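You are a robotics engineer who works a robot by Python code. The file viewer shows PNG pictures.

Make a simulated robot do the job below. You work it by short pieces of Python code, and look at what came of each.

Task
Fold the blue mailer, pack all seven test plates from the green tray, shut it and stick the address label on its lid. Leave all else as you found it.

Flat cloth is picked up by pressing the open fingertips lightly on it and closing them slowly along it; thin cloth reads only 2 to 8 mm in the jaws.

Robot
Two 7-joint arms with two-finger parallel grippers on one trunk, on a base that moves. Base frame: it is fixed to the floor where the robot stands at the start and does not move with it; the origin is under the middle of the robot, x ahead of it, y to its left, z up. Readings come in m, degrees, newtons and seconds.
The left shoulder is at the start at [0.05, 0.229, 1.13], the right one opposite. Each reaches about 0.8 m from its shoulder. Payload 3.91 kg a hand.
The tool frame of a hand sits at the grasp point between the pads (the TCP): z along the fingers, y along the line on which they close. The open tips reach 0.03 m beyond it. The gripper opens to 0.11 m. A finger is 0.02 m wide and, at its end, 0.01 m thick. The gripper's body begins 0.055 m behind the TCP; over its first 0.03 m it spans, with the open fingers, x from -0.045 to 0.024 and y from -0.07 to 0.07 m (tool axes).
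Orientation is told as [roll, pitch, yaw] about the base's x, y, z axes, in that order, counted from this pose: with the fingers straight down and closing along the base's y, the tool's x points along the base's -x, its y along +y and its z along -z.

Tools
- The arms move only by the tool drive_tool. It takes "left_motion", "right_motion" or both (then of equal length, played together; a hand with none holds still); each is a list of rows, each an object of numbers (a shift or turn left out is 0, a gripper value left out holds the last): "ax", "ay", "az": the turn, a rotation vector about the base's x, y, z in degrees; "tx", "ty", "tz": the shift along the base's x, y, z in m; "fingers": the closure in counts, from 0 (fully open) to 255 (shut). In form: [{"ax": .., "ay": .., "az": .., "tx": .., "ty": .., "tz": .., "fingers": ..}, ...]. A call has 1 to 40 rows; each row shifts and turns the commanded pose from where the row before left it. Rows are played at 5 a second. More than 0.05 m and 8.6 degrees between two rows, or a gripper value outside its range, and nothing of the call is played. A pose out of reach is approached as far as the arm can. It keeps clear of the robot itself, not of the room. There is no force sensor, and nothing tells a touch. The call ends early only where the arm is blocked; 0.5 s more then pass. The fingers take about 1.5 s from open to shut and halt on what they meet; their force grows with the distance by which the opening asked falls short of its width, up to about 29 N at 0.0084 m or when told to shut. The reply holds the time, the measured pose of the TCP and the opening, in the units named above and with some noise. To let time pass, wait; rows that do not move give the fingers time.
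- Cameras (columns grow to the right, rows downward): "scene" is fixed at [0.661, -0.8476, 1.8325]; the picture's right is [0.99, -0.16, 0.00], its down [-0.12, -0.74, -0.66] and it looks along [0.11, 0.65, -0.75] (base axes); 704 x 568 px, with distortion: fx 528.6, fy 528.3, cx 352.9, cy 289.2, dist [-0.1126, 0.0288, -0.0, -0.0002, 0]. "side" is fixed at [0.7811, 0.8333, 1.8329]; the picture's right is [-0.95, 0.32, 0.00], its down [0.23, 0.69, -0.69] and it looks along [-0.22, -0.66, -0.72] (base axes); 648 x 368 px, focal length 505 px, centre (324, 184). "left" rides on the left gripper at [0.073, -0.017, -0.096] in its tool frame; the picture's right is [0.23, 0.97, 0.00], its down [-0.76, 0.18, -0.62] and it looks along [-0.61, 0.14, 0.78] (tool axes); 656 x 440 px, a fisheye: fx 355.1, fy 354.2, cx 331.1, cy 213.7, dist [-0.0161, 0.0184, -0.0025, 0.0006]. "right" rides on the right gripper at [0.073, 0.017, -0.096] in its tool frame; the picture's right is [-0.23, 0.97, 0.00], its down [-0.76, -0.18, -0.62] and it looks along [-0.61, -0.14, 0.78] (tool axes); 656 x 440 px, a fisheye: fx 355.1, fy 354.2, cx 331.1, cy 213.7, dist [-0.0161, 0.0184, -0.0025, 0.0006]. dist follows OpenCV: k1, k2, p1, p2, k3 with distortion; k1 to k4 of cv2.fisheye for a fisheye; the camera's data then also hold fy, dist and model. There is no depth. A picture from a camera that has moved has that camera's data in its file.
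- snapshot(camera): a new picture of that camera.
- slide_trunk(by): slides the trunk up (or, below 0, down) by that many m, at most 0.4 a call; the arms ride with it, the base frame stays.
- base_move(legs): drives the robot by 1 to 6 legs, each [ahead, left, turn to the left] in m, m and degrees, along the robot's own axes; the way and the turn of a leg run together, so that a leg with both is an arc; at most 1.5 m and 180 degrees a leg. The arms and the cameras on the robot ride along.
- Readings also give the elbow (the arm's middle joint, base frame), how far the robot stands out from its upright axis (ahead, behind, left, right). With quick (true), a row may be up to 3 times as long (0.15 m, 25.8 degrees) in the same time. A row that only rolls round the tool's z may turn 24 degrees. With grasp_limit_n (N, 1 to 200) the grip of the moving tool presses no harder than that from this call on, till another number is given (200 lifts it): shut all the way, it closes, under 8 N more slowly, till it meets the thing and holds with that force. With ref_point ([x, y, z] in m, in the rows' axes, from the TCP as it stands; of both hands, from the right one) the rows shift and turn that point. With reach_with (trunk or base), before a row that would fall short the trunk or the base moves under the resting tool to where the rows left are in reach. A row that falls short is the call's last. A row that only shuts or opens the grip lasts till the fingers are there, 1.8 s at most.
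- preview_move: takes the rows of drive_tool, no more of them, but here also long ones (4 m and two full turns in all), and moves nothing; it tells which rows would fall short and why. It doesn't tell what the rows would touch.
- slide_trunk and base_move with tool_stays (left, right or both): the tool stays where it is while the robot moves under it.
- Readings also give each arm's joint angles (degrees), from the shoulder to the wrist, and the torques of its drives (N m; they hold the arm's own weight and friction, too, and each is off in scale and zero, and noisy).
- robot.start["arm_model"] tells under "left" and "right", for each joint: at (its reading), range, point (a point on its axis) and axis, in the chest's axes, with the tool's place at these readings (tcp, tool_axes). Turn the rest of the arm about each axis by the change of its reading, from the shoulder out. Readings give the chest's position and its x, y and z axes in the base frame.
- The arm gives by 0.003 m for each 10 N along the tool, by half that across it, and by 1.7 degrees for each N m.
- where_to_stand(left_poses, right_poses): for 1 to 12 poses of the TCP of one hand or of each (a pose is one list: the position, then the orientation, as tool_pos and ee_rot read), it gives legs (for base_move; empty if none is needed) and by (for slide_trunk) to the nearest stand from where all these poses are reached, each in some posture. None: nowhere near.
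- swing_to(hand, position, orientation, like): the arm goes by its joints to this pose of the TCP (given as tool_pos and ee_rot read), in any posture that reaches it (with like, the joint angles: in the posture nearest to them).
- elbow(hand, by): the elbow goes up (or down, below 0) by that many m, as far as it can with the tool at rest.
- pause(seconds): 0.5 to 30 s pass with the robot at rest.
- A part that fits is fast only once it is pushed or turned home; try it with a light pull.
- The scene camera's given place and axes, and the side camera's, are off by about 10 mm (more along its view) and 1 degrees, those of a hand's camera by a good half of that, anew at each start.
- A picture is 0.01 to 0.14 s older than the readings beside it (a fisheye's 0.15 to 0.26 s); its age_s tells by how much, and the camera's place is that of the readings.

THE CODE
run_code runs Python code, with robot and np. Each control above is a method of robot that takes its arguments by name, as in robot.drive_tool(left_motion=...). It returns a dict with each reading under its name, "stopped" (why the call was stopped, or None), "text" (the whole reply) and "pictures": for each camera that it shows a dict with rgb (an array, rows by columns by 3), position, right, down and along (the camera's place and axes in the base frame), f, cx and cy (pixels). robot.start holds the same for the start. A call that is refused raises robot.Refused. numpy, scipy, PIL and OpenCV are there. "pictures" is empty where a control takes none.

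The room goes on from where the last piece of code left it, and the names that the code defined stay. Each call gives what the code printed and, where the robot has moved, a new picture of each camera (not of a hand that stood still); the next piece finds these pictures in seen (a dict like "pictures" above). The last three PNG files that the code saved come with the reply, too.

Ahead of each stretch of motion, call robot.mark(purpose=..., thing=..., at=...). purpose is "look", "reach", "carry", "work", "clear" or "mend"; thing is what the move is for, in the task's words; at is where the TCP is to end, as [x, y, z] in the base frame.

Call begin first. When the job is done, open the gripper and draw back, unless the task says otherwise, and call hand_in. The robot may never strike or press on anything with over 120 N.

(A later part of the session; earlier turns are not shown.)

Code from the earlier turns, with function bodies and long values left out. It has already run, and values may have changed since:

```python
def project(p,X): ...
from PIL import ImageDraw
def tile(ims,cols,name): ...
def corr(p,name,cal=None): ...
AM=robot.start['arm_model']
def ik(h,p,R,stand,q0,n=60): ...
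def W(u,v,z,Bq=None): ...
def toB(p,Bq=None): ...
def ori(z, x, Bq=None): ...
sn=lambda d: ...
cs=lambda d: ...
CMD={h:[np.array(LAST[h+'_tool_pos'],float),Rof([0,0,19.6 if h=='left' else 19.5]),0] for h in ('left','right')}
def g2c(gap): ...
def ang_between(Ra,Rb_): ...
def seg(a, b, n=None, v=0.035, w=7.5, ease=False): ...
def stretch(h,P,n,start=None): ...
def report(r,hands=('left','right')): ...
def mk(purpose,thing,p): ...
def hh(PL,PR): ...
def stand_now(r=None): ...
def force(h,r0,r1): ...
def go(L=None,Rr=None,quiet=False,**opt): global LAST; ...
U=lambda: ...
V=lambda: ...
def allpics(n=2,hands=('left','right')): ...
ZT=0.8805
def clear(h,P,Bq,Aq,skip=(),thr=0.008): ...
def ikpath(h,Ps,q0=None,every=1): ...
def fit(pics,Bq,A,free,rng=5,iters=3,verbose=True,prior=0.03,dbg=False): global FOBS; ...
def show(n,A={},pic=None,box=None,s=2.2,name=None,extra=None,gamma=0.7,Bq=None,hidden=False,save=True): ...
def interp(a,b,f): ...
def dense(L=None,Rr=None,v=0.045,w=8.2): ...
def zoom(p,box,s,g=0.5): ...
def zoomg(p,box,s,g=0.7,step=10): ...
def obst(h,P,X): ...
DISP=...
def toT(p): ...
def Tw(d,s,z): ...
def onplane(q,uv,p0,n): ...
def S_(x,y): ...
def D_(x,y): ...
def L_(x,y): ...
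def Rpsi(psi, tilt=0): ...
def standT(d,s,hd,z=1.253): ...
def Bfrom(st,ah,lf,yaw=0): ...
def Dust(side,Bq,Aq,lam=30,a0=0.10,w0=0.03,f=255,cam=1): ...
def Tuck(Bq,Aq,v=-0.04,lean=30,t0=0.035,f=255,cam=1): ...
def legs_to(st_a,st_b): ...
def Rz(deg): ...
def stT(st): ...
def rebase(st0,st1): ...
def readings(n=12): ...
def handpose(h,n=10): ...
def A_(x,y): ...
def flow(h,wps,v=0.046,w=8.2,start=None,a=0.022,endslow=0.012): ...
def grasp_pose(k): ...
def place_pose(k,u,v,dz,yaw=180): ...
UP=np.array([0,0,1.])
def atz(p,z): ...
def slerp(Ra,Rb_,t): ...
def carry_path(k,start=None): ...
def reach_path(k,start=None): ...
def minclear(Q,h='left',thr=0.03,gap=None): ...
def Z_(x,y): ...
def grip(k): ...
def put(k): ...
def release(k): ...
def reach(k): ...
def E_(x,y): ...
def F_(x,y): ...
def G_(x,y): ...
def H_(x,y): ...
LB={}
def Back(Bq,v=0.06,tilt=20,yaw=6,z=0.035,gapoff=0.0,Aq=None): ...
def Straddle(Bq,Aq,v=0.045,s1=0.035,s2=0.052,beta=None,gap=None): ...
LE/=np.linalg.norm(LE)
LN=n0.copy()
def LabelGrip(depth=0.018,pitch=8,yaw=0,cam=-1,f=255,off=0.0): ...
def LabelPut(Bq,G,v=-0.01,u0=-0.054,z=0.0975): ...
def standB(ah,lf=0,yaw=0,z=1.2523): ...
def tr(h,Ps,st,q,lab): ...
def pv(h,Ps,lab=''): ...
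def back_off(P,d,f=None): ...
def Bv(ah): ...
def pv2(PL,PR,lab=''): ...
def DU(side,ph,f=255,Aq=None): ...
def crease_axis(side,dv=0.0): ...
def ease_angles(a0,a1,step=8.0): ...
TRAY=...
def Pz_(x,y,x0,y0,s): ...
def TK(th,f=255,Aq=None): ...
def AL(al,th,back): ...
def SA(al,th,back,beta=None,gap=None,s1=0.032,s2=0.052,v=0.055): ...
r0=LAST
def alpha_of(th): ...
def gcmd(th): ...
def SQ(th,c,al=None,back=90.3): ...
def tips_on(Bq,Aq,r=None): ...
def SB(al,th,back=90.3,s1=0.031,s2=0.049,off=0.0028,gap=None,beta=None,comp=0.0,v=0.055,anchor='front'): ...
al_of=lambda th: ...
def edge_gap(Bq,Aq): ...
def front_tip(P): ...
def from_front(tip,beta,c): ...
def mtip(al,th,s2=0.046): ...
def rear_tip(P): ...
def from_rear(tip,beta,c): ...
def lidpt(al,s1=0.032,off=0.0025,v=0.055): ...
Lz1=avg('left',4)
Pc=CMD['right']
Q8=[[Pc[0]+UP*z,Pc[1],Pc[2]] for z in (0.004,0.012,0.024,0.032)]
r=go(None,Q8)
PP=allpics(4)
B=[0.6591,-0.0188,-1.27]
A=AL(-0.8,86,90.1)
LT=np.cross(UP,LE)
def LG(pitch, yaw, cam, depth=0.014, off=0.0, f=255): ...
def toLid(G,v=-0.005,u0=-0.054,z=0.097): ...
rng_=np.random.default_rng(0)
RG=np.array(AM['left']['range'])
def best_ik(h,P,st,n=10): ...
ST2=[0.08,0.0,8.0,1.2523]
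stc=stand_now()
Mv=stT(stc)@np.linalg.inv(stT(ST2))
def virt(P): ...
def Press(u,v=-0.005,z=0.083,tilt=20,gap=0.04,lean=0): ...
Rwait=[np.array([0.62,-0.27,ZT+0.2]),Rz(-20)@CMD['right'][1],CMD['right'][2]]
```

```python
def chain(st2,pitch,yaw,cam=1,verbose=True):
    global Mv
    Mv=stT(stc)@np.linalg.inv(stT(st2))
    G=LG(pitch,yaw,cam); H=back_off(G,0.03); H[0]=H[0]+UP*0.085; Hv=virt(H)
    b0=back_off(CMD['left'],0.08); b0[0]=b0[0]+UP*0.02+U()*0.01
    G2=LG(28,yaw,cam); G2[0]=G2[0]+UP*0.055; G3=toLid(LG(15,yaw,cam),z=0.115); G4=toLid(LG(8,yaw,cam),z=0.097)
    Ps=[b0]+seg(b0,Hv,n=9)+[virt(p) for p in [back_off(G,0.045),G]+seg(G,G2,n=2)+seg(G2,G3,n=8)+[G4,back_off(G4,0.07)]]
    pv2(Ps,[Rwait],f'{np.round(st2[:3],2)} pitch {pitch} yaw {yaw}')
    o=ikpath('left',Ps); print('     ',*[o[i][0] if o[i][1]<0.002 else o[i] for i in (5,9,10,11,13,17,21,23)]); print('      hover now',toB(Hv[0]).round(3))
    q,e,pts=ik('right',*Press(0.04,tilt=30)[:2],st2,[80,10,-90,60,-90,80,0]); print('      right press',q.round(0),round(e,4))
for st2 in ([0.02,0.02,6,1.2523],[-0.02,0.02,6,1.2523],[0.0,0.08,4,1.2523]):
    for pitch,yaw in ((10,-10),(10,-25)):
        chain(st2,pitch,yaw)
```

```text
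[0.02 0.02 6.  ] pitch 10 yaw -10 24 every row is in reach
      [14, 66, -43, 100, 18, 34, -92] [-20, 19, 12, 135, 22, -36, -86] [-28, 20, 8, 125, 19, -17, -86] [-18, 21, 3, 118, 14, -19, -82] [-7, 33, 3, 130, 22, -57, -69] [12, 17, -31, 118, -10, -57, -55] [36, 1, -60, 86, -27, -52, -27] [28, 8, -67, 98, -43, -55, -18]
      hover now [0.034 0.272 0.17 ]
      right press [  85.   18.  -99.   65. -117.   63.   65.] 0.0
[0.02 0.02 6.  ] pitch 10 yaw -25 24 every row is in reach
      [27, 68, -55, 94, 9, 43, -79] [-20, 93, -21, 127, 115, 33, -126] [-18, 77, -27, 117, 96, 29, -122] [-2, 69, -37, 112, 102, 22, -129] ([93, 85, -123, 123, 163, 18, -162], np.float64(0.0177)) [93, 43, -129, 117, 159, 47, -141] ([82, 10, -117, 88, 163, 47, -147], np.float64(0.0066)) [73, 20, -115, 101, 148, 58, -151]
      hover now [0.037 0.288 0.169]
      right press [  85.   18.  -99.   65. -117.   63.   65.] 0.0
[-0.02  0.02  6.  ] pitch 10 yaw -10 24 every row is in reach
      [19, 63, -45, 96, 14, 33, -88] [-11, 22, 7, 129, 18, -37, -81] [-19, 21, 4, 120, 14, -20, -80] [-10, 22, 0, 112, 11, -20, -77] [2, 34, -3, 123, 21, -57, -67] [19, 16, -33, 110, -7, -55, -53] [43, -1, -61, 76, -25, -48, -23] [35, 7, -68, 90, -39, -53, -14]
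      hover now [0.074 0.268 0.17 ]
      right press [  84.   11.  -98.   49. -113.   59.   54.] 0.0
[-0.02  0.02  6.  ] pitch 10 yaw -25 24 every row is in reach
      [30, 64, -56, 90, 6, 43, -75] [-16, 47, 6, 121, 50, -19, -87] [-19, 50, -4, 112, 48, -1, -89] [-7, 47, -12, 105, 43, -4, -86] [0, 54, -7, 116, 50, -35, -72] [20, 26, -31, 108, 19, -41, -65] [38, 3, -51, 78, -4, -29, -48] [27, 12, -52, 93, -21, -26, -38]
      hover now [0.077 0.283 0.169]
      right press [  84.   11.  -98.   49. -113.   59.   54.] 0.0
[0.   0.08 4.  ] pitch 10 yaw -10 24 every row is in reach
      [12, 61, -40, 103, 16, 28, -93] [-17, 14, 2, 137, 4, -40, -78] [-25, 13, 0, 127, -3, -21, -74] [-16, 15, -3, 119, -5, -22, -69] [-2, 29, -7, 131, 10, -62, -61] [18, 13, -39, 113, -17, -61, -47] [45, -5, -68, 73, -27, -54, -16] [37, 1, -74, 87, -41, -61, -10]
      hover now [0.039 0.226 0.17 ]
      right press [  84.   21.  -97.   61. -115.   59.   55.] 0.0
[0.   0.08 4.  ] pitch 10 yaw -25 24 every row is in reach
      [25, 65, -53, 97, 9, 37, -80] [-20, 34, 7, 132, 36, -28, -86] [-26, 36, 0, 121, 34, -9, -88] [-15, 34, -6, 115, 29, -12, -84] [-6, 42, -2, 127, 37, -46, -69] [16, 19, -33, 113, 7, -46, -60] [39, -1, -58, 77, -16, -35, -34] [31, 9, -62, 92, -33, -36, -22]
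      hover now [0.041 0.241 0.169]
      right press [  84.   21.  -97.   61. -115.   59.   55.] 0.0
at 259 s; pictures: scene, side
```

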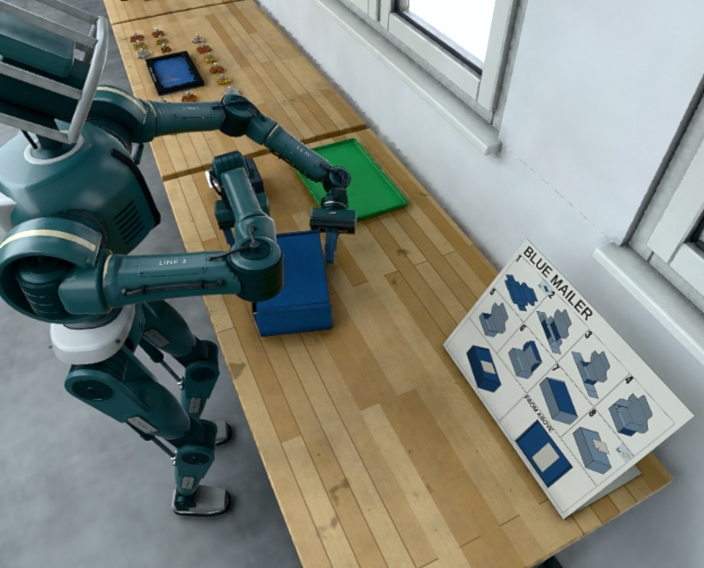

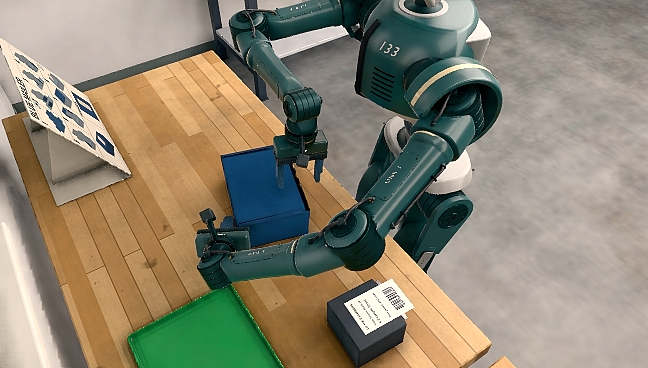

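```python
import inspect
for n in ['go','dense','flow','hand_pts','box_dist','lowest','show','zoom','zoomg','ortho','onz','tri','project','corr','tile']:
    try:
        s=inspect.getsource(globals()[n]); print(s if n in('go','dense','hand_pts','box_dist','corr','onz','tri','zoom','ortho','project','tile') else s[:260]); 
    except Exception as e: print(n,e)
P0=allpics(3)
from PIL import Image
Image.fromarray(P0['scene']['rgb']).resize((1408,1136),Image.LANCZOS).save('sc.png')
Image.fromarray(P0['side']['rgb']).resize((1296,736),Image.LANCZOS).save('sd.png')
print(LN,LE,LT,LB,ZT,B,A,stc)
print(DISP.min(0),DISP.max(0),TRAY.min(0),TRAY.max(0))
```

```text
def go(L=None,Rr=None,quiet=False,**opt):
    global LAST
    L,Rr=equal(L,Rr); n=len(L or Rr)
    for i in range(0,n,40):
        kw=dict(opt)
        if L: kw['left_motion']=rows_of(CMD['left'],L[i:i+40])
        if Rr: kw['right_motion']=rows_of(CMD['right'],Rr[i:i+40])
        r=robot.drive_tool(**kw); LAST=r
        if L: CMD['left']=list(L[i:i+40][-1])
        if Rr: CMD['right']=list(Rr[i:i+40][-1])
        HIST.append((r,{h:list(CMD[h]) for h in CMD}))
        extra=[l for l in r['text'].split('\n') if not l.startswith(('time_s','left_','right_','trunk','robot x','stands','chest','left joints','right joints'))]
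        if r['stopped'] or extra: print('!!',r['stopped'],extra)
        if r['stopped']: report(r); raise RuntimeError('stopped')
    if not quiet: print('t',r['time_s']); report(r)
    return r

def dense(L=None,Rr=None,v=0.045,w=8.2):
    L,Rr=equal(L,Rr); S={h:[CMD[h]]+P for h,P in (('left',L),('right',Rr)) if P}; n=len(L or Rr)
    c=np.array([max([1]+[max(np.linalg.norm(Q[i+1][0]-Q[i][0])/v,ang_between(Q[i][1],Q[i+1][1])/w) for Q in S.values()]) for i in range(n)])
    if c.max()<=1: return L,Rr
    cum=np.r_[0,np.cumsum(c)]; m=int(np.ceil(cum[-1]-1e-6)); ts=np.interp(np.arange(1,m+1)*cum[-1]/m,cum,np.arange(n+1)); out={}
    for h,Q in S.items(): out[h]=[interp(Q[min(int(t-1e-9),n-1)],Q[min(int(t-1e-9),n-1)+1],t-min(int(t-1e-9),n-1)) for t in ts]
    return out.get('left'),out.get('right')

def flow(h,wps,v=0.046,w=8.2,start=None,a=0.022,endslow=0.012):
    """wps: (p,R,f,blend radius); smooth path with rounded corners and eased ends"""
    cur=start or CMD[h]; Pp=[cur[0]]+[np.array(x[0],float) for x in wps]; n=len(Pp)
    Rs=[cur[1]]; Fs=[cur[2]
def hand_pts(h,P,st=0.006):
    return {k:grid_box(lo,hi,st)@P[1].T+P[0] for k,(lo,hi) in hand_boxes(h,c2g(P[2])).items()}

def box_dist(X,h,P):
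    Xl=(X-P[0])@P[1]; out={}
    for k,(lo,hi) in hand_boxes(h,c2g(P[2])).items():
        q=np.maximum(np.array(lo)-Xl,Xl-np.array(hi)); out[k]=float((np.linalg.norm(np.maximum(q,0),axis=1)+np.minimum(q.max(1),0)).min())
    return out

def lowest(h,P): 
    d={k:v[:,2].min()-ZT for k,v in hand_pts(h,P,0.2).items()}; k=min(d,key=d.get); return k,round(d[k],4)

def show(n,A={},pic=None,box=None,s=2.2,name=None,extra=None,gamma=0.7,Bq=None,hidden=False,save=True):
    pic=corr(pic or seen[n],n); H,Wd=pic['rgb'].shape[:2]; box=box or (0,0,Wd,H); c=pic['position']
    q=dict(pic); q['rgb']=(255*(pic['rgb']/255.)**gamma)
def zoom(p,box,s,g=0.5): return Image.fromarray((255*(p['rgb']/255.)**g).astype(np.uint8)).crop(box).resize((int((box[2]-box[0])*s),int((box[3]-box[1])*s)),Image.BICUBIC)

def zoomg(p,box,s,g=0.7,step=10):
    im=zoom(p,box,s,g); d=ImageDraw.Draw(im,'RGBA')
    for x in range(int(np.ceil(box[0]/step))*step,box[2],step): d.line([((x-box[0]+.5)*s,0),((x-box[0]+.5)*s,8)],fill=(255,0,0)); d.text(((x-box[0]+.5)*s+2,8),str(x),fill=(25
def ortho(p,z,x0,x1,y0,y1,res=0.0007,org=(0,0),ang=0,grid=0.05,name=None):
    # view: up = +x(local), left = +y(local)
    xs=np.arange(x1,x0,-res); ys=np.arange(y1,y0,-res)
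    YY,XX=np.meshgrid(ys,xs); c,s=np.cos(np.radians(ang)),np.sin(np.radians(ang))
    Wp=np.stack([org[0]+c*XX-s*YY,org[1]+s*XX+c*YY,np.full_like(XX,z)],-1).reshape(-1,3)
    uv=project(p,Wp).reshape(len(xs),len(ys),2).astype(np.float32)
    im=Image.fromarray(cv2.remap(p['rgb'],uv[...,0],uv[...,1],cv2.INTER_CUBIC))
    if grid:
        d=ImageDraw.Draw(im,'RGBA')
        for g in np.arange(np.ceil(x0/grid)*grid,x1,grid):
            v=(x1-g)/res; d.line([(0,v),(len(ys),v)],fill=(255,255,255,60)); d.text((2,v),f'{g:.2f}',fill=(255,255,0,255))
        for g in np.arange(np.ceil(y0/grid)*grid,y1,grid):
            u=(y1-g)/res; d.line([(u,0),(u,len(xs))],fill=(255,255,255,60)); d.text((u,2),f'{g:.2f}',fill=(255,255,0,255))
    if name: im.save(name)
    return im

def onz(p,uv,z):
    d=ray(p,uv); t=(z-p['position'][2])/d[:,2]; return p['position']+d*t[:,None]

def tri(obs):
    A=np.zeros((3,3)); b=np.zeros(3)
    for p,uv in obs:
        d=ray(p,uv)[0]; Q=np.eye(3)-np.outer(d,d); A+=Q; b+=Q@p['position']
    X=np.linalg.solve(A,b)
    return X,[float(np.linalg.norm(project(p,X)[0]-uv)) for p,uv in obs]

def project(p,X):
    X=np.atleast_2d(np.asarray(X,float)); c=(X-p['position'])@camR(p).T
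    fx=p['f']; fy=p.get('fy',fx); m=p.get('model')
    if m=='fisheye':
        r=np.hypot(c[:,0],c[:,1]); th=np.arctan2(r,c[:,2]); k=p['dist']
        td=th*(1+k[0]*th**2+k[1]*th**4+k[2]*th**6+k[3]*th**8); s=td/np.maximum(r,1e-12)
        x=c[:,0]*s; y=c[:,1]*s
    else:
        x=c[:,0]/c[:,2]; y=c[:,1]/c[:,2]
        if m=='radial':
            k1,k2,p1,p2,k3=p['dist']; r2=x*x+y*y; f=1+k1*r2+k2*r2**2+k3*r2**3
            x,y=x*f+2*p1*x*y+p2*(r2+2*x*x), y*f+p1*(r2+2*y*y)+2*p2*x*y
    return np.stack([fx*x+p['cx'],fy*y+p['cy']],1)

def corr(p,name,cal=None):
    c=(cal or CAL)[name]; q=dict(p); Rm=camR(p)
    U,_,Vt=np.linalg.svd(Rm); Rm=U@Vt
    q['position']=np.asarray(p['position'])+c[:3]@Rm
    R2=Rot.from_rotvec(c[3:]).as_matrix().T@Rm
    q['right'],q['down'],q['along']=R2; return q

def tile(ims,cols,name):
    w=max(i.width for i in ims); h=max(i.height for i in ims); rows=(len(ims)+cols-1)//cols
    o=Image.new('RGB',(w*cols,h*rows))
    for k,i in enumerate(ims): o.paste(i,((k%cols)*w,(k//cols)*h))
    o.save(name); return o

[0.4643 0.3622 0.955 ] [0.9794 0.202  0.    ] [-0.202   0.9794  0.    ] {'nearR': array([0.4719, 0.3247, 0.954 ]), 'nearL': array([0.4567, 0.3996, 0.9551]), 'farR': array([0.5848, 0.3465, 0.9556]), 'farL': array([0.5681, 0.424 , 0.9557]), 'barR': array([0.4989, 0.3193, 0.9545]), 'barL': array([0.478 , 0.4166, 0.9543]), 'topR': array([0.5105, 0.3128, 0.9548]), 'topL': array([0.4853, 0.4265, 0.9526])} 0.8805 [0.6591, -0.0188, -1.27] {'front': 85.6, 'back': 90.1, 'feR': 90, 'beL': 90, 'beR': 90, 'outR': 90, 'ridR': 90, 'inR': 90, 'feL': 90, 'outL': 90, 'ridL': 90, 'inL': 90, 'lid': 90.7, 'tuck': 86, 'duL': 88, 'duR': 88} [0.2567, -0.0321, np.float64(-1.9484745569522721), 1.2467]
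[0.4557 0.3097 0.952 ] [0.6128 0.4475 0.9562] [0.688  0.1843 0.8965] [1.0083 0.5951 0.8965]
at 259 s; pictures: sc.png, sd.png
```

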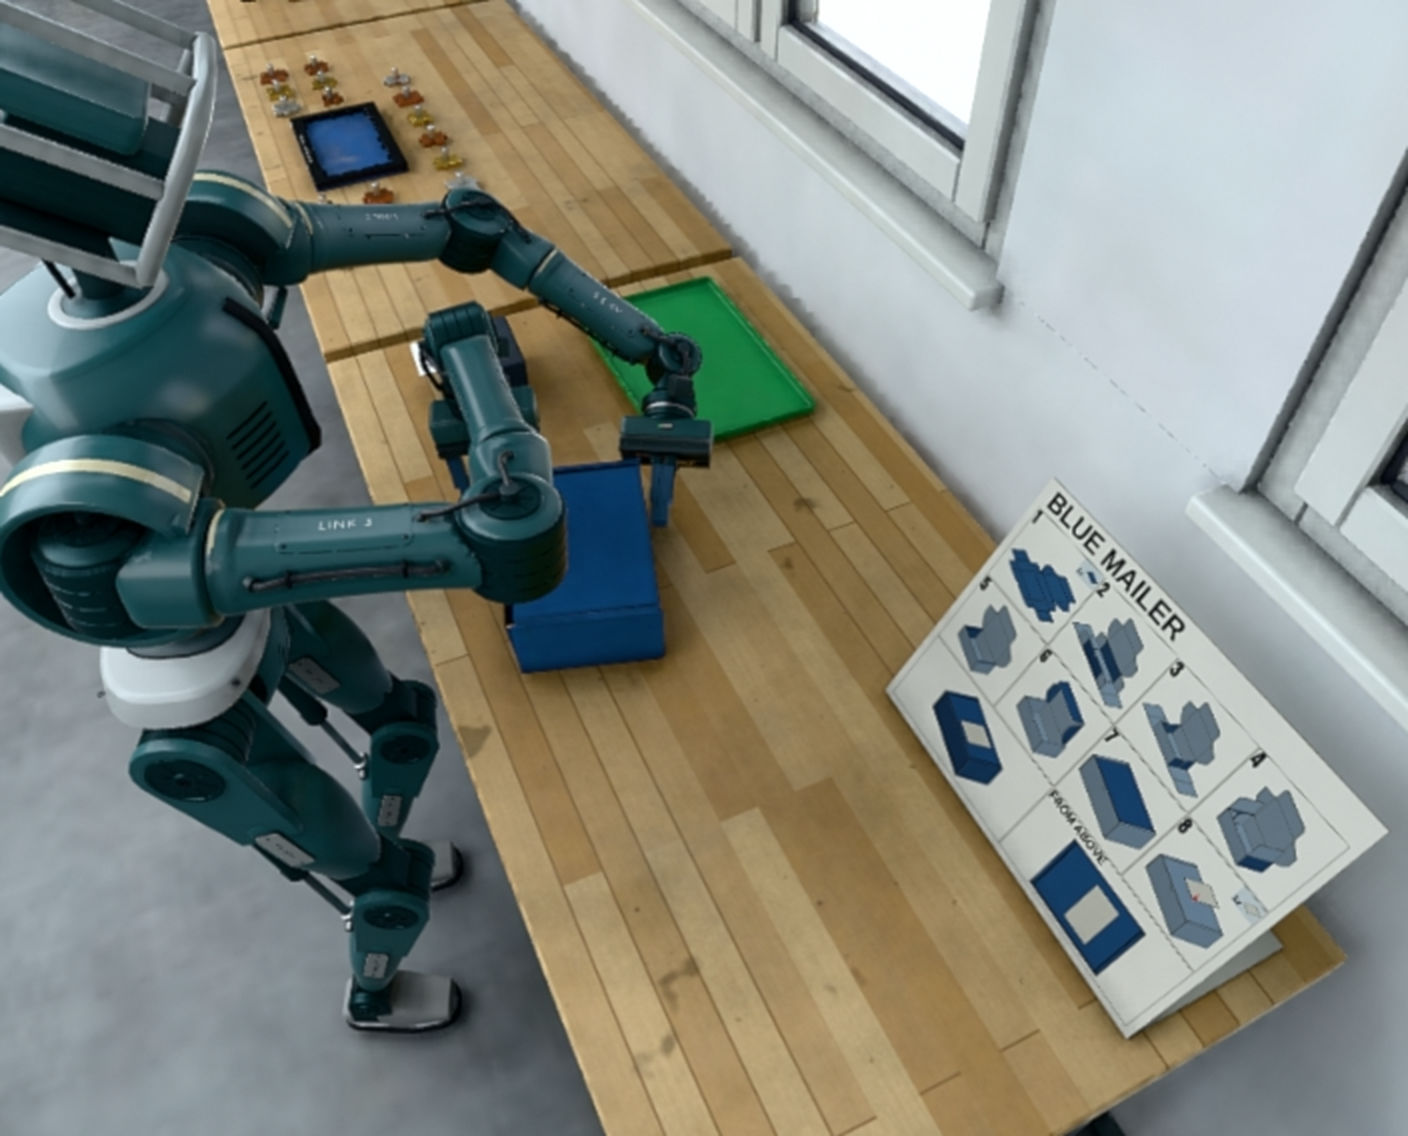

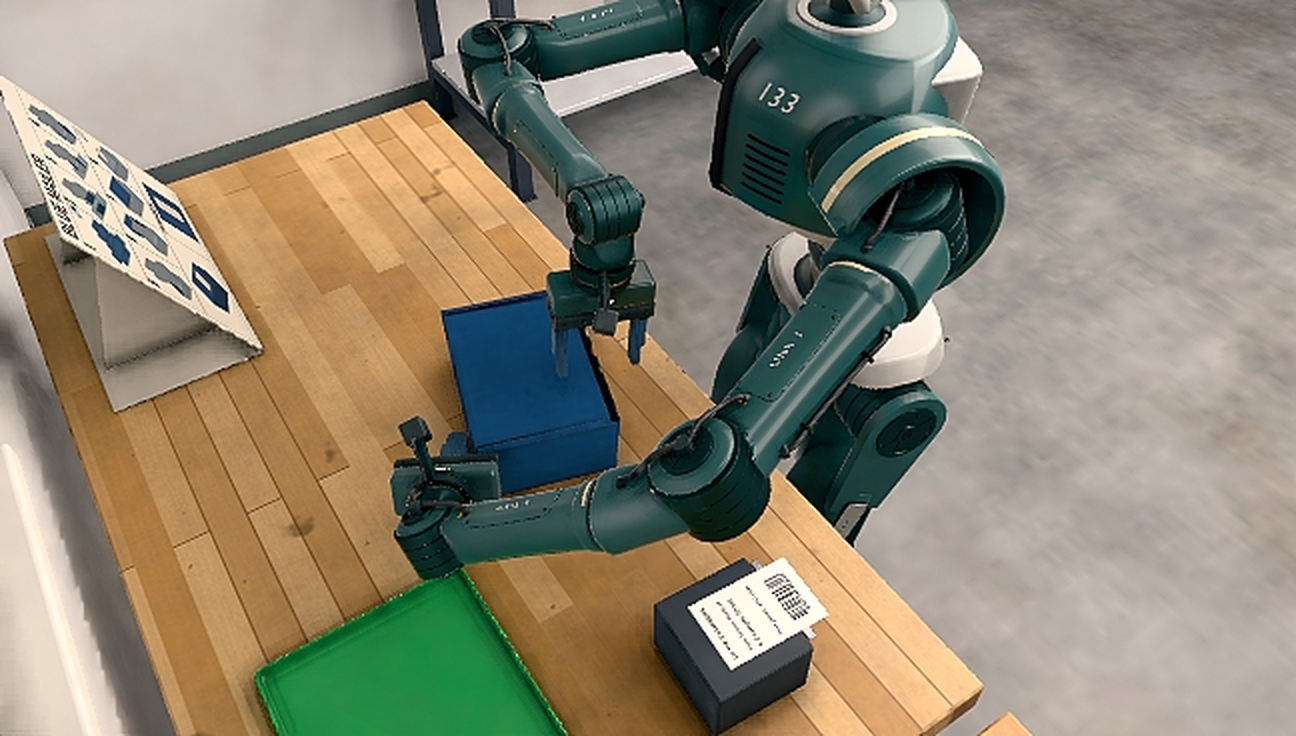

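```python
ST2=[-0.02,0.02,6,1.2523]
stc=stand_now(); print(stc)
Mv=stT(stc)@np.linalg.inv(stT(ST2))
def virt(P): return [Mv[:3,:3]@P[0]+Mv[:3,3],Mv[:3,:3]@P[1],P[2]]
G=LG(10,-10,+1); print(G)
H=back_off(G,0.03,g2c(0.03)); H[0]=H[0]+UP*0.085
print('H',H[0],toB(H[0]),'virt',virt(H)[0],toB(virt(H)[0]))
b0=back_off(CMD['left'],0.08); b0[0]=b0[0]+UP*0.02+U()*0.01
VH=virt(H)
PL=flow('left',[(b0[0],b0[1],255,0.05),(VH[0],VH[1],VH[2],0)])
print(len(PL),ang_between(CMD['left'][1],VH[1]))
for p in PL: print(toB(p[0]).round(3),p[1][:,2].round(2),p[1][:,0].round(2),clear('left',p,B,A,thr=0.02),obst('left',p,TRAY),obst('left',p,DISP))
for x in ikpath('left',PL,every=2): print(x)
```

```text
[0.2567, -0.0321, np.float64(-1.9484745569522721), 1.2467]
[array([0.4485, 0.3642, 0.9601]), array([[-0.0315,  0.1701,  0.9849],
       [ 0.999 ,  0.0351,  0.0259],
       [-0.0302,  0.9848, -0.171 ]]), 255]
H [0.4189 0.3634 1.0503] [-0.2486  0.3768  0.1698] virt [0.7389 0.2473 1.0503] [0.0739 0.2678 0.1698]
21 145.00112998869184
[0.107 0.098 0.061] [-0.21 -0.89 -0.41] [-0.1  -0.4   0.91] ['back/f+:9', 'back/f-:19', 'back/w+:14', 'lid/f+:19', 'lid/w+:17', 'beL/f+:19', 'beL/w+:19', 'duL/w+:20'] ('motor', 0.04) ('body', 0.174)
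[0.117 0.13  0.084] [-0.2  -0.9  -0.38] [-0.06 -0.38  0.92] ['back/f+:20', 'lid/f+:20'] ('motor', 0.048) ('body', 0.16)
[0.118 0.149 0.097] [-0.13 -0.94 -0.31] [ 0.04 -0.32  0.95] [] ('motor', 0.054) ('body', 0.146)
[0.117 0.161 0.105] [-0.06 -0.97 -0.23] [ 0.14 -0.24  0.96] [] ('motor', 0.057) ('body', 0.135)
[0.115 0.17  0.111] [ 0.02 -0.99 -0.17] [ 0.23 -0.16  0.96] [] ('motor', 0.057) ('wrist', 0.12)
[0.113 0.178 0.116] [ 0.1  -0.99 -0.1 ] [ 0.32 -0.06  0.95] [] ('motor', 0.057) ('wrist', 0.101)
[0.11  0.186 0.121] [ 0.19 -0.98 -0.05] [0.39 0.03 0.92] [] ('motor', 0.059) ('wrist', 0.081)
[0.108 0.192 0.125] [ 0.29 -0.96  0.  ] [0.45 0.14 0.88] [] ('wrist', 0.054) ('wrist', 0.06)
[0.105 0.199 0.129] [ 0.38 -0.92  0.04] [0.5  0.24 0.83] [] ('body', 0.049) ('wrist', 0.042)
[0.102 0.205 0.132] [ 0.47 -0.88  0.07] [0.53 0.35 0.77] [] ('body', 0.045) ('wrist', 0.029)
[0.099 0.212 0.136] [ 0.56 -0.82  0.09] [0.55 0.45 0.71] [] ('body', 0.047) ('wrist', 0.014)
[0.096 0.218 0.14 ] [ 0.65 -0.76  0.1 ] [0.55 0.55 0.63] [] ('body', 0.052) ('wrist', -0.0)
[0.093 0.225 0.144] [ 0.72 -0.68  0.1 ] [0.54 0.64 0.55] [] ('body', 0.06) ('wrist', -0.002)
[0.09  0.231 0.148] [ 0.79 -0.6   0.08] [0.51 0.73 0.46] [] ('body', 0.069) ('wrist', 0.004)
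[0.087 0.238 0.152] [ 0.85 -0.52  0.06] [0.46 0.8  0.37] [] ('body', 0.078) ('wrist', 0.015)
[0.084 0.244 0.156] [ 0.9  -0.43  0.03] [0.41 0.87 0.28] [] ('body', 0.086) ('wrist', 0.033)
[0.082 0.251 0.16 ] [ 0.94 -0.34 -0.02] [0.34 0.92 0.19] [] ('body', 0.094) ('wrist', 0.051)
[0.079 0.257 0.163] [ 0.96 -0.25 -0.07] [0.26 0.96 0.1 ] [] ('body', 0.104) ('body', 0.055)
[0.076 0.262 0.166] [ 0.98 -0.19 -0.11] [0.19 0.98 0.04] [] ('body', 0.112) ('body', 0.059)
[0.075 0.265 0.168] [ 0.98 -0.14 -0.15] [ 0.14  0.99 -0.  ] [] ('body', 0.119) ('body', 0.063)
[0.074 0.268 0.17 ] [ 0.98 -0.11 -0.17] [ 0.11  0.99 -0.03] [] ('body', 0.123) ('body', 0.067)
([64, 37, -88, 61, -30, 69, -105], np.float64(0.0))
([61, 43, -79, 61, -28, 74, -99], np.float64(0.0))
([53, 49, -71, 67, -22, 68, -92], np.float64(0.0))
([44, 54, -64, 75, -14, 59, -87], np.float64(0.0))
([34, 59, -56, 84, -4, 49, -85], np.float64(0.0))
([22, 62, -47, 93, 8, 37, -86], np.float64(0.0))
([8, 62, -34, 103, 21, 25, -90], np.float64(0.0))
([-7, 54, -15, 112, 30, 9, -93], np.float64(0.0))
([-13, 40, -1, 120, 28, -11, -90], np.float64(0.0))
([-13, 28, 5, 126, 21, -28, -84], np.float64(0.0))
([-12, 24, 6, 129, 16, -37, -77], np.float64(0.0))
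at 259 s; pictures: none, as the robot has not moved
```

```python
def hpr(hd,pt,rl):
    z=np.array([cs(hd)*cs(pt),sn(hd)*cs(pt),-sn(pt)]); up=UP-z*(UP@z); up/=np.linalg.norm(up); lf=np.cross(up,z)
    x=up*cs(rl)+lf*sn(rl); return np.stack([x,np.cross(z,x),z],1)
def to_hpr(R):
    z=R[:,2]; hd=np.degrees(np.arctan2(z[1],z[0])); pt=np.degrees(np.arcsin(-z[2])); up=UP-z*(UP@z); up/=np.linalg.norm(up); lf=np.cross(up,z)
    return np.array([hd,pt,np.degrees(np.arctan2(R[:,0]@lf,R[:,0]@up))])
a0=to_hpr(CMD['left'][1]); 
H=back_off(LG(20,-10,+1),0.035,g2c(0.03)); H[0]=H[0]+UP*0.07
VH=virt(H); a1=to_hpr(VH[1]); print(a0,a1,toB(VH[0]))
b0=back_off(CMD['left'],0.07); b0[0]=b0[0]+UP*0.035+U()*0.012
def Rm_(t,dp=0): 
    a=a0+(a1-a0)*t; return hpr(a[0],a[1]+dp,a[2])
m1=b0[0]+(VH[0]-b0[0])*0.35+UP*0.025; m2=b0[0]+(VH[0]-b0[0])*0.7+UP*0.02
PL=flow('left',[(b0[0],Rm_(0.05),255,0.05),(m1,Rm_(0.36,3),240,0.04),(m2,Rm_(0.69,3),215,0.04),(VH[0],VH[1],VH[2],0)])
print(len(PL))
for p in PL: print(toB(p[0]).round(3),to_hpr(p[1]).round(0),clear('left',p,B,A,thr=0.015),obst('left',p,TRAY),obst('left',p,DISP))
for x in ikpath('left',PL,every=2): print(x)
# during base move
for t in np.linspace(0,1,8):
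    st=np.array(stc)+(np.array(ST2)-np.array(stc))*t; M=stT(st)@np.linalg.inv(stT(stc)); p=[M[:3,:3]@VH[0]+M[:3,3],M[:3,:3]@VH[1],VH[2]]
    print(round(t,2),p[0].round(3),clear('left',p,B,A,thr=0.03),obst('left',p,DISP))
```

```text
[-103.55   24.     -0.  ] [-6.9206 19.6835 93.6164] [0.0719 0.2685 0.1664]
22
[0.107 0.096 0.063] [-102.   24.    1.] ['back/f+:10', 'back/w+:14'] ('motor', 0.043) ('wrist', 0.171)
[0.117 0.124 0.093] [-99.  24.   4.] [] ('motor', 0.059) ('body', 0.165)
[0.12  0.143 0.112] [-94.  23.   9.] [] ('motor', 0.074) ('body', 0.16)
[0.119 0.155 0.123] [-89.  23.  14.] [] ('motor', 0.085) ('wrist', 0.152)
[0.117 0.164 0.132] [-84.  23.  19.] [] ('motor', 0.092) ('wrist', 0.146)
[0.114 0.171 0.139] [-79.  23.  23.] [] ('motor', 0.1) ('wrist', 0.144)
[0.111 0.178 0.145] [-74.  23.  28.] [] ('body', 0.104) ('wrist', 0.144)
[0.108 0.185 0.151] [-70.  23.  33.] [] ('body', 0.103) ('wrist', 0.139)
[0.105 0.192 0.155] [-65.  23.  38.] [] ('body', 0.103) ('wrist', 0.129)
[0.102 0.2   0.159] [-60.  23.  43.] [] ('body', 0.104) ('wrist', 0.119)
[0.099 0.206 0.162] [-55.  23.  47.] [] ('body', 0.106) ('wrist', 0.111)
[0.096 0.213 0.164] [-50.  23.  52.] [] ('body', 0.109) ('wrist', 0.106)
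[0.093 0.22  0.165] [-45.  22.  57.] [] ('body', 0.113) ('body', 0.097)
[0.09  0.227 0.166] [-40.  21.  62.] [] ('body', 0.118) ('body', 0.089)
[0.087 0.233 0.167] [-35.  21.  67.] [] ('f-', 0.121) ('body', 0.084)
[0.084 0.24  0.167] [-30.  20.  72.] [] ('f-', 0.121) ('body', 0.084)
[0.081 0.247 0.168] [-24.  20.  77.] [] ('f-', 0.12) ('body', 0.082)
[0.079 0.253 0.167] [-19.  19.  82.] [] ('f-', 0.12) ('body', 0.078)
[0.076 0.259 0.167] [-15.  19.  86.] [] ('f-', 0.119) ('body', 0.075)
[0.074 0.264 0.167] [-11.  19.  90.] [] ('f-', 0.118) ('body', 0.076)
[0.073 0.267 0.167] [-8. 20. 92.] [] ('f-', 0.117) ('body', 0.077)
[0.072 0.269 0.166] [-7. 20. 94.] [] ('f-', 0.116) ('body', 0.078)
([64, 38, -89, 62, -30, 67, -103], np.float64(0.0))
([64, 47, -81, 70, -32, 65, -88], np.float64(0.0))
([62, 55, -77, 81, -33, 55, -72], np.float64(0.0))
([59, 62, -75, 91, -35, 43, -55], np.float64(0.0))
([58, 68, -75, 100, -38, 32, -38], np.float64(0.0))
([58, 74, -77, 107, -43, 19, -19], np.float64(0.0))
([68, 78, -90, 114, -58, 6, 10], np.float64(0.0))
([83, 80, -109, 120, -21, -10, -14], np.float64(0.0))
([64, 82, -91, 125, -15, -23, -9], np.float64(0.0))
([54, 81, -82, 129, -14, -36, 0], np.float64(0.0))
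([48, 80, -76, 131, -12, -44, 6], np.float64(0.0))
0.0 [0.737 0.248 1.047] [] ('body', 0.078)
0.14 [0.692 0.265 1.047] [] ('body', 0.06)
0.29 [0.646 0.282 1.047] [] ('body', 0.048)
0.43 [0.601 0.298 1.047] [] ('body', 0.045)
0.57 [0.555 0.315 1.047] [] ('body', 0.043)
0.71 [0.509 0.331 1.047] [] ('body', 0.052)
0.86 [0.463 0.348 1.047] [] ('f-', 0.058)
1.0 [0.417 0.364 1.047] [] ('f-', 0.062)
at 259 s; pictures: none, as the robot has not moved
```

```python
Pr=Press(0.04,-0.005,0.083,30,0.045)
Rw_R=virt(Pr)[1]
Rwait=[np.array([0.66,-0.25,ZT+0.20]),Rw_R,g2c(0.045)]
c=CMD['right']
PR=flow('right',[(c[0]+UP*0.04-V()*0.04,slerp(c[1],Rw_R,0.1),c[2],0.04),(Rwait[0],Rwait[1],Rwait[2],0)])
PRs=stretch('right',PR,len(PL)) if len(PR)<len(PL) else PR
print(len(PL),len(PR))
pv2(PL,PRs,'A')
print([hh(a,b) for a,b in zip(PL[::3],PRs[::3])])
print(minclear(PRs,'right',0.04))
for x in ikpath('right',PRs,every=3): print(x)
M=stT(ST2)@np.linalg.inv(stT(stc)); print('right after',M[:3,:3]@Rwait[0]+M[:3,3], legs_to(stc,ST2))
```

```text
22 15
A 22 every row is in reach
[('f+', 0.122), ('cam', 0.164), ('cam', 0.191), ('cam', 0.242), ('body', 0.275), ('body', 0.322), ('body', 0.37), ('body', 0.389)]
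{}
([95, 2, -100, 108, -93, 80, 17], np.float64(0.0))
([102, 12, -100, 118, -92, 77, 31], np.float64(0.0))
([103, 22, -102, 125, -97, 77, 44], np.float64(0.0))
([103, 31, -102, 130, -103, 78, 56], np.float64(0.0))
([101, 40, -101, 133, -109, 80, 67], np.float64(0.0))
([99, 48, -100, 135, -114, 82, 76], np.float64(0.0))
([97, 55, -98, 136, -117, 84, 84], np.float64(0.0))
([96, 58, -96, 135, -119, 85, 87], np.float64(0.0))
right after [ 0.4096 -0.14    1.0805] [-0.2749057852976281, 0.06189809289670518, 7.948474556952272]
at 259 s; pictures: scene, side
```

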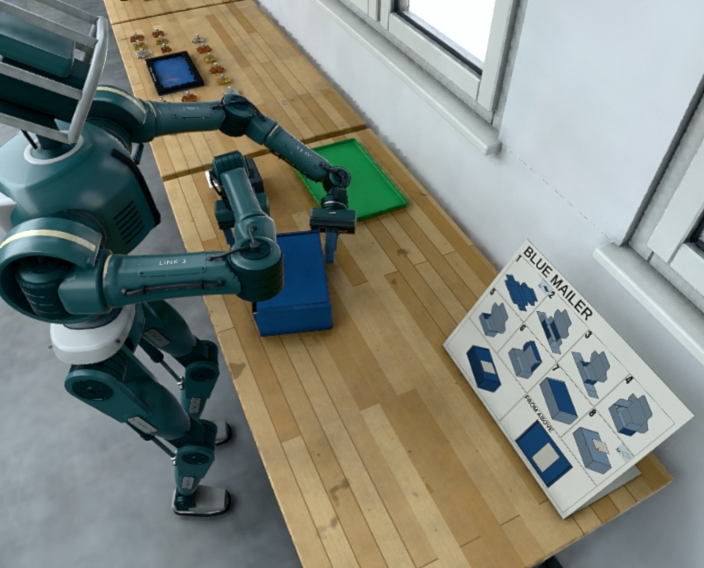

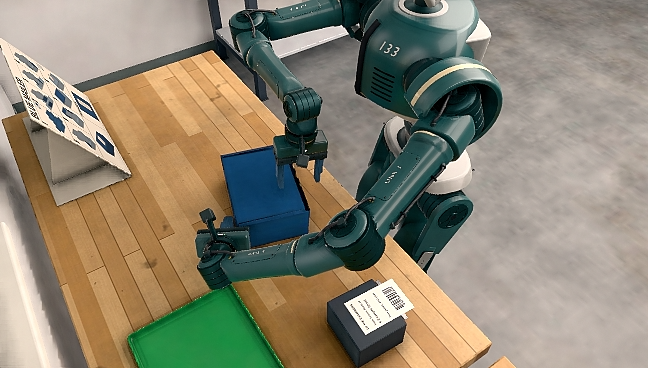

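```python
Rwait=[np.array([0.71,-0.25,ZT+0.20]),Rw_R,g2c(0.045)]
PR=flow('right',[(c[0]+UP*0.04-V()*0.04,slerp(c[1],Rw_R,0.1),c[2],0.04),(Rwait[0],Rwait[1],Rwait[2],0)])
PRs=stretch('right',PR,len(PL))
t=pv2(PL,PRs,'A'); print(min(hh(a,b)[1] for a,b in zip(PL[::2],PRs[::2])))
assert t.startswith('every')
mk('reach','address label',H[0])
r=go(*dense(PL,PRs))
print(r['left_elbow'],r['right_elbow'],r['left_joint angles'],r['right_joint angles'])
st0=stand_now(); print(st0,legs_to(st0,ST2))
```

```text
A 22 every row is in reach
0.122
t 263.9
 left  tcpB [0.0731 0.2688 0.1663] err(mm) [ 1.2  0.2 -0.1] rot [ 0.1 -0.2  0. ] gap 0.03 q [44, 79, -72, 130, -13, -46, 7] tq [6.03, 6.6, 6.44, 2.6, -0.68, 0.17, -0.01]
 right tcpB [ 0.0551 -0.2292  0.2004] err(mm) [-0.9  0.8  0.4] rot [0.4 0.1 0. ] gap 0.0455 q [82, 54, -82, 125, -122, 87, 77] tq [11.84, -0.18, 5.56, 0.33, -0.52, -0.04, -0.02]
[0.3825, 0.4936, 1.1982] [0.4875, -0.5068, 1.2204] [43.9, 79.0, -72.5, 130.3, -12.6, -46.3, 6.6] [81.6, 54.0, -81.5, 124.7, -122.0, 87.2, 77.2]
[0.2557, -0.0298, np.float64(-1.9484745569522721), 1.2497] [-0.2739869760497905, 0.05956230888055443, 7.948474556952272]
at 264 s; pictures: scene, right, left, side
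```

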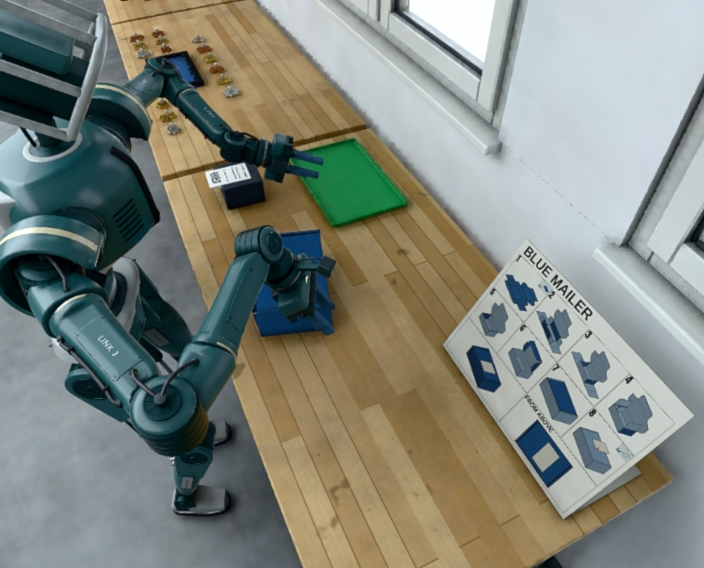

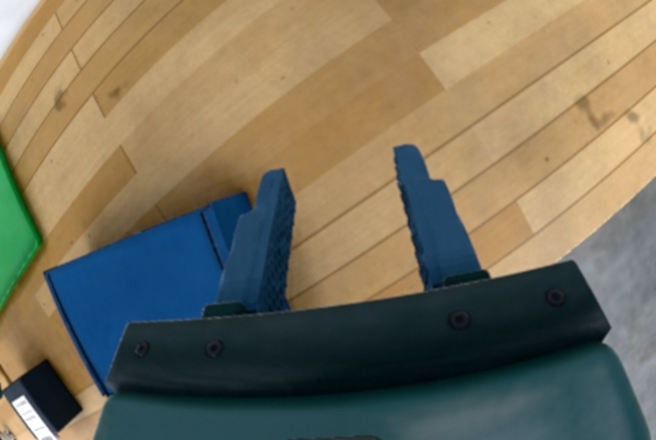

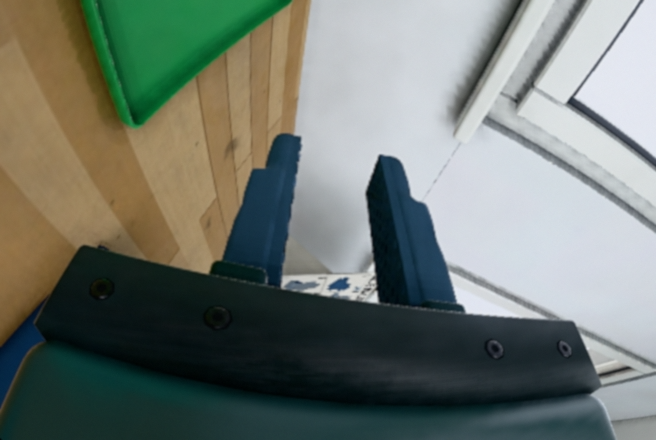

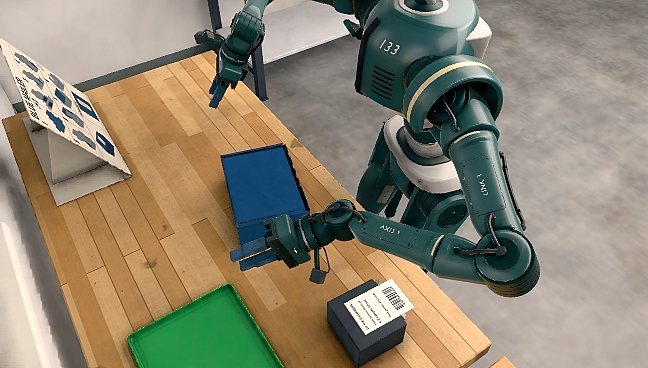

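```python
PREF=allpics(4)
mk('reach','address label',H[0])
st0=stand_now()
r=robot.base_move(legs=[legs_to(st0,ST2)]); LAST=r
print(r['stopped']); print(r['text'])
st1=stand_now(); M=rebase(st0,st1); report(r)
```

```text
None
time_s: 266.1
left_tool_pos: [0.4206, 0.3633, 1.0474]
left_ee_rot: [70.6, -3.3, -87.3]
left_finger_gap: 0.03
left_joint angles: [43.9, 79.0, -72.5, 130.3, -12.6, -46.3, 6.6]
left_joint torques: [6.71, 7.09, 6.45, 2.88, -0.66, 0.08, 0.01]
left_elbow: [0.0339, 0.5576, 1.2004]
right_tool_pos: [0.4648, -0.1331, 1.0803]
right_ee_rot: [-0.2, 29.9, 179.1]
right_finger_gap: 0.0455
right_joint angles: [81.6, 53.9, -81.5, 124.7, -122.2, 87.2, 77.2]
right_joint torques: [11.54, 0.85, 5.73, -0.13, -0.5, -0.02, 0.01]
right_elbow: [0.2817, -0.4205, 1.2229]
trunk travel left (down, up): [-0.47, 0.033]
robot x, y, heading: [-0.0182, 0.0195, 6.5]
stands out: [0.509, 0.295, 0.594, 0.53]
chest position: [-0.0167, 0.0186, 1.2497]
chest axes: [[0.9937, 0.1121, 0.0004], [-0.1121, 0.9937, -0.0001], [-0.0005, 0.0001, 1.0]]
 left  tcpB [-0.2469  0.3767  0.1669] err(mm) [ 1.8 -0.3  0.5] rot [ 0.1 -0.3  0. ] gap 0.03 q [44, 79, -72, 130, -13, -46, 7] tq [6.71, 7.09, 6.45, 2.88, -0.66, 0.08, 0.01]
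 right tcpB [-0.1917 -0.1186  0.1998] err(mm) [-0.1 -0.1 -0.2] rot [0.2 0.1 0. ] gap 0.0455 q [82, 54, -82, 125, -122, 87, 77] tq [11.54, 0.85, 5.73, -0.13, -0.5, -0.02, 0.01]
at 266 s; pictures: scene, right, left, side
```

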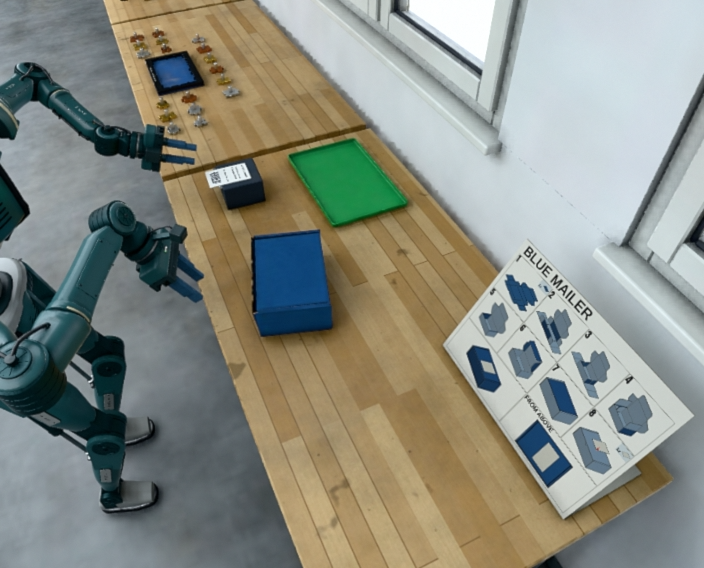

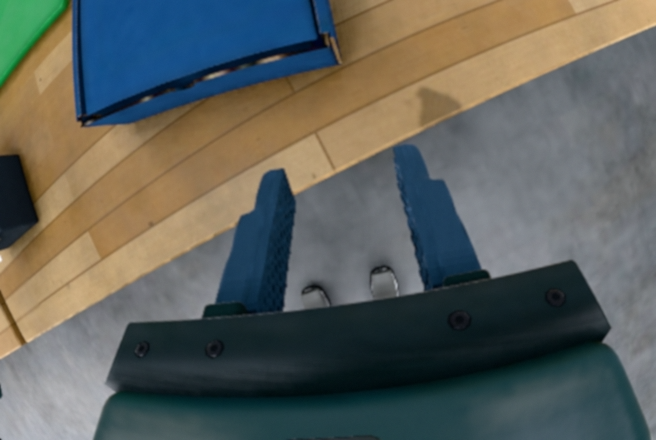

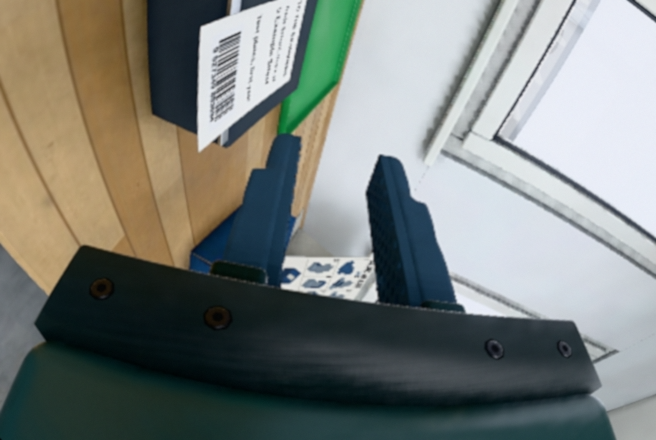

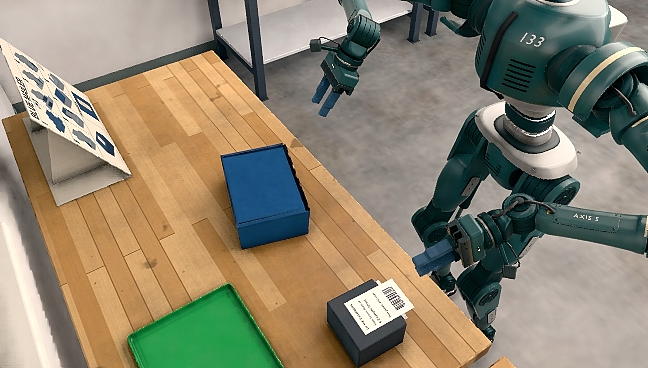

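```python
P1=allpics(5)
def over(pic,name,pts,lines=(),box=None,s=3,g=0.8):
    q=corr(pic,name); Hh,Ww=q['rgb'].shape[:2]; box=box or (0,0,Ww,Hh)
    im=zoomg(q,box,s,g,step=20); d=ImageDraw.Draw(im,'RGBA')
    f=lambda X:[((u-box[0]+.5)*s,(v-box[1]+.5)*s) for u,v in project(q,X)]
    for a,b in lines: d.line(f(np.linspace(a,b,12)),fill=(255,0,0,160))
    for k,X in pts.items():
        (x,y),=f(X); d.ellipse([x-3,y-3,x+3,y+3],outline=(0,255,255)); d.text((x+4,y),k,fill=(255,0,255))
    return im
ln=[(LB['nearR'],LB['nearL']),(LB['nearL'],LB['farL']),(LB['farL'],LB['farR']),(LB['farR'],LB['nearR']),(LB['barR'],LB['barL'])]
over(P1['left'],'left',LB,ln,(130,0,400,220),4.5).save('a.png')
zoom(P1['right'],(50,0,370,150),4,0.6).save('b.png')
show('side',A,pic=P1['side'],Bq=B,box=(190,120,340,270),s=6,name='c.png')
```

```text
at 266 s; pictures: a.png, b.png, c.png
```

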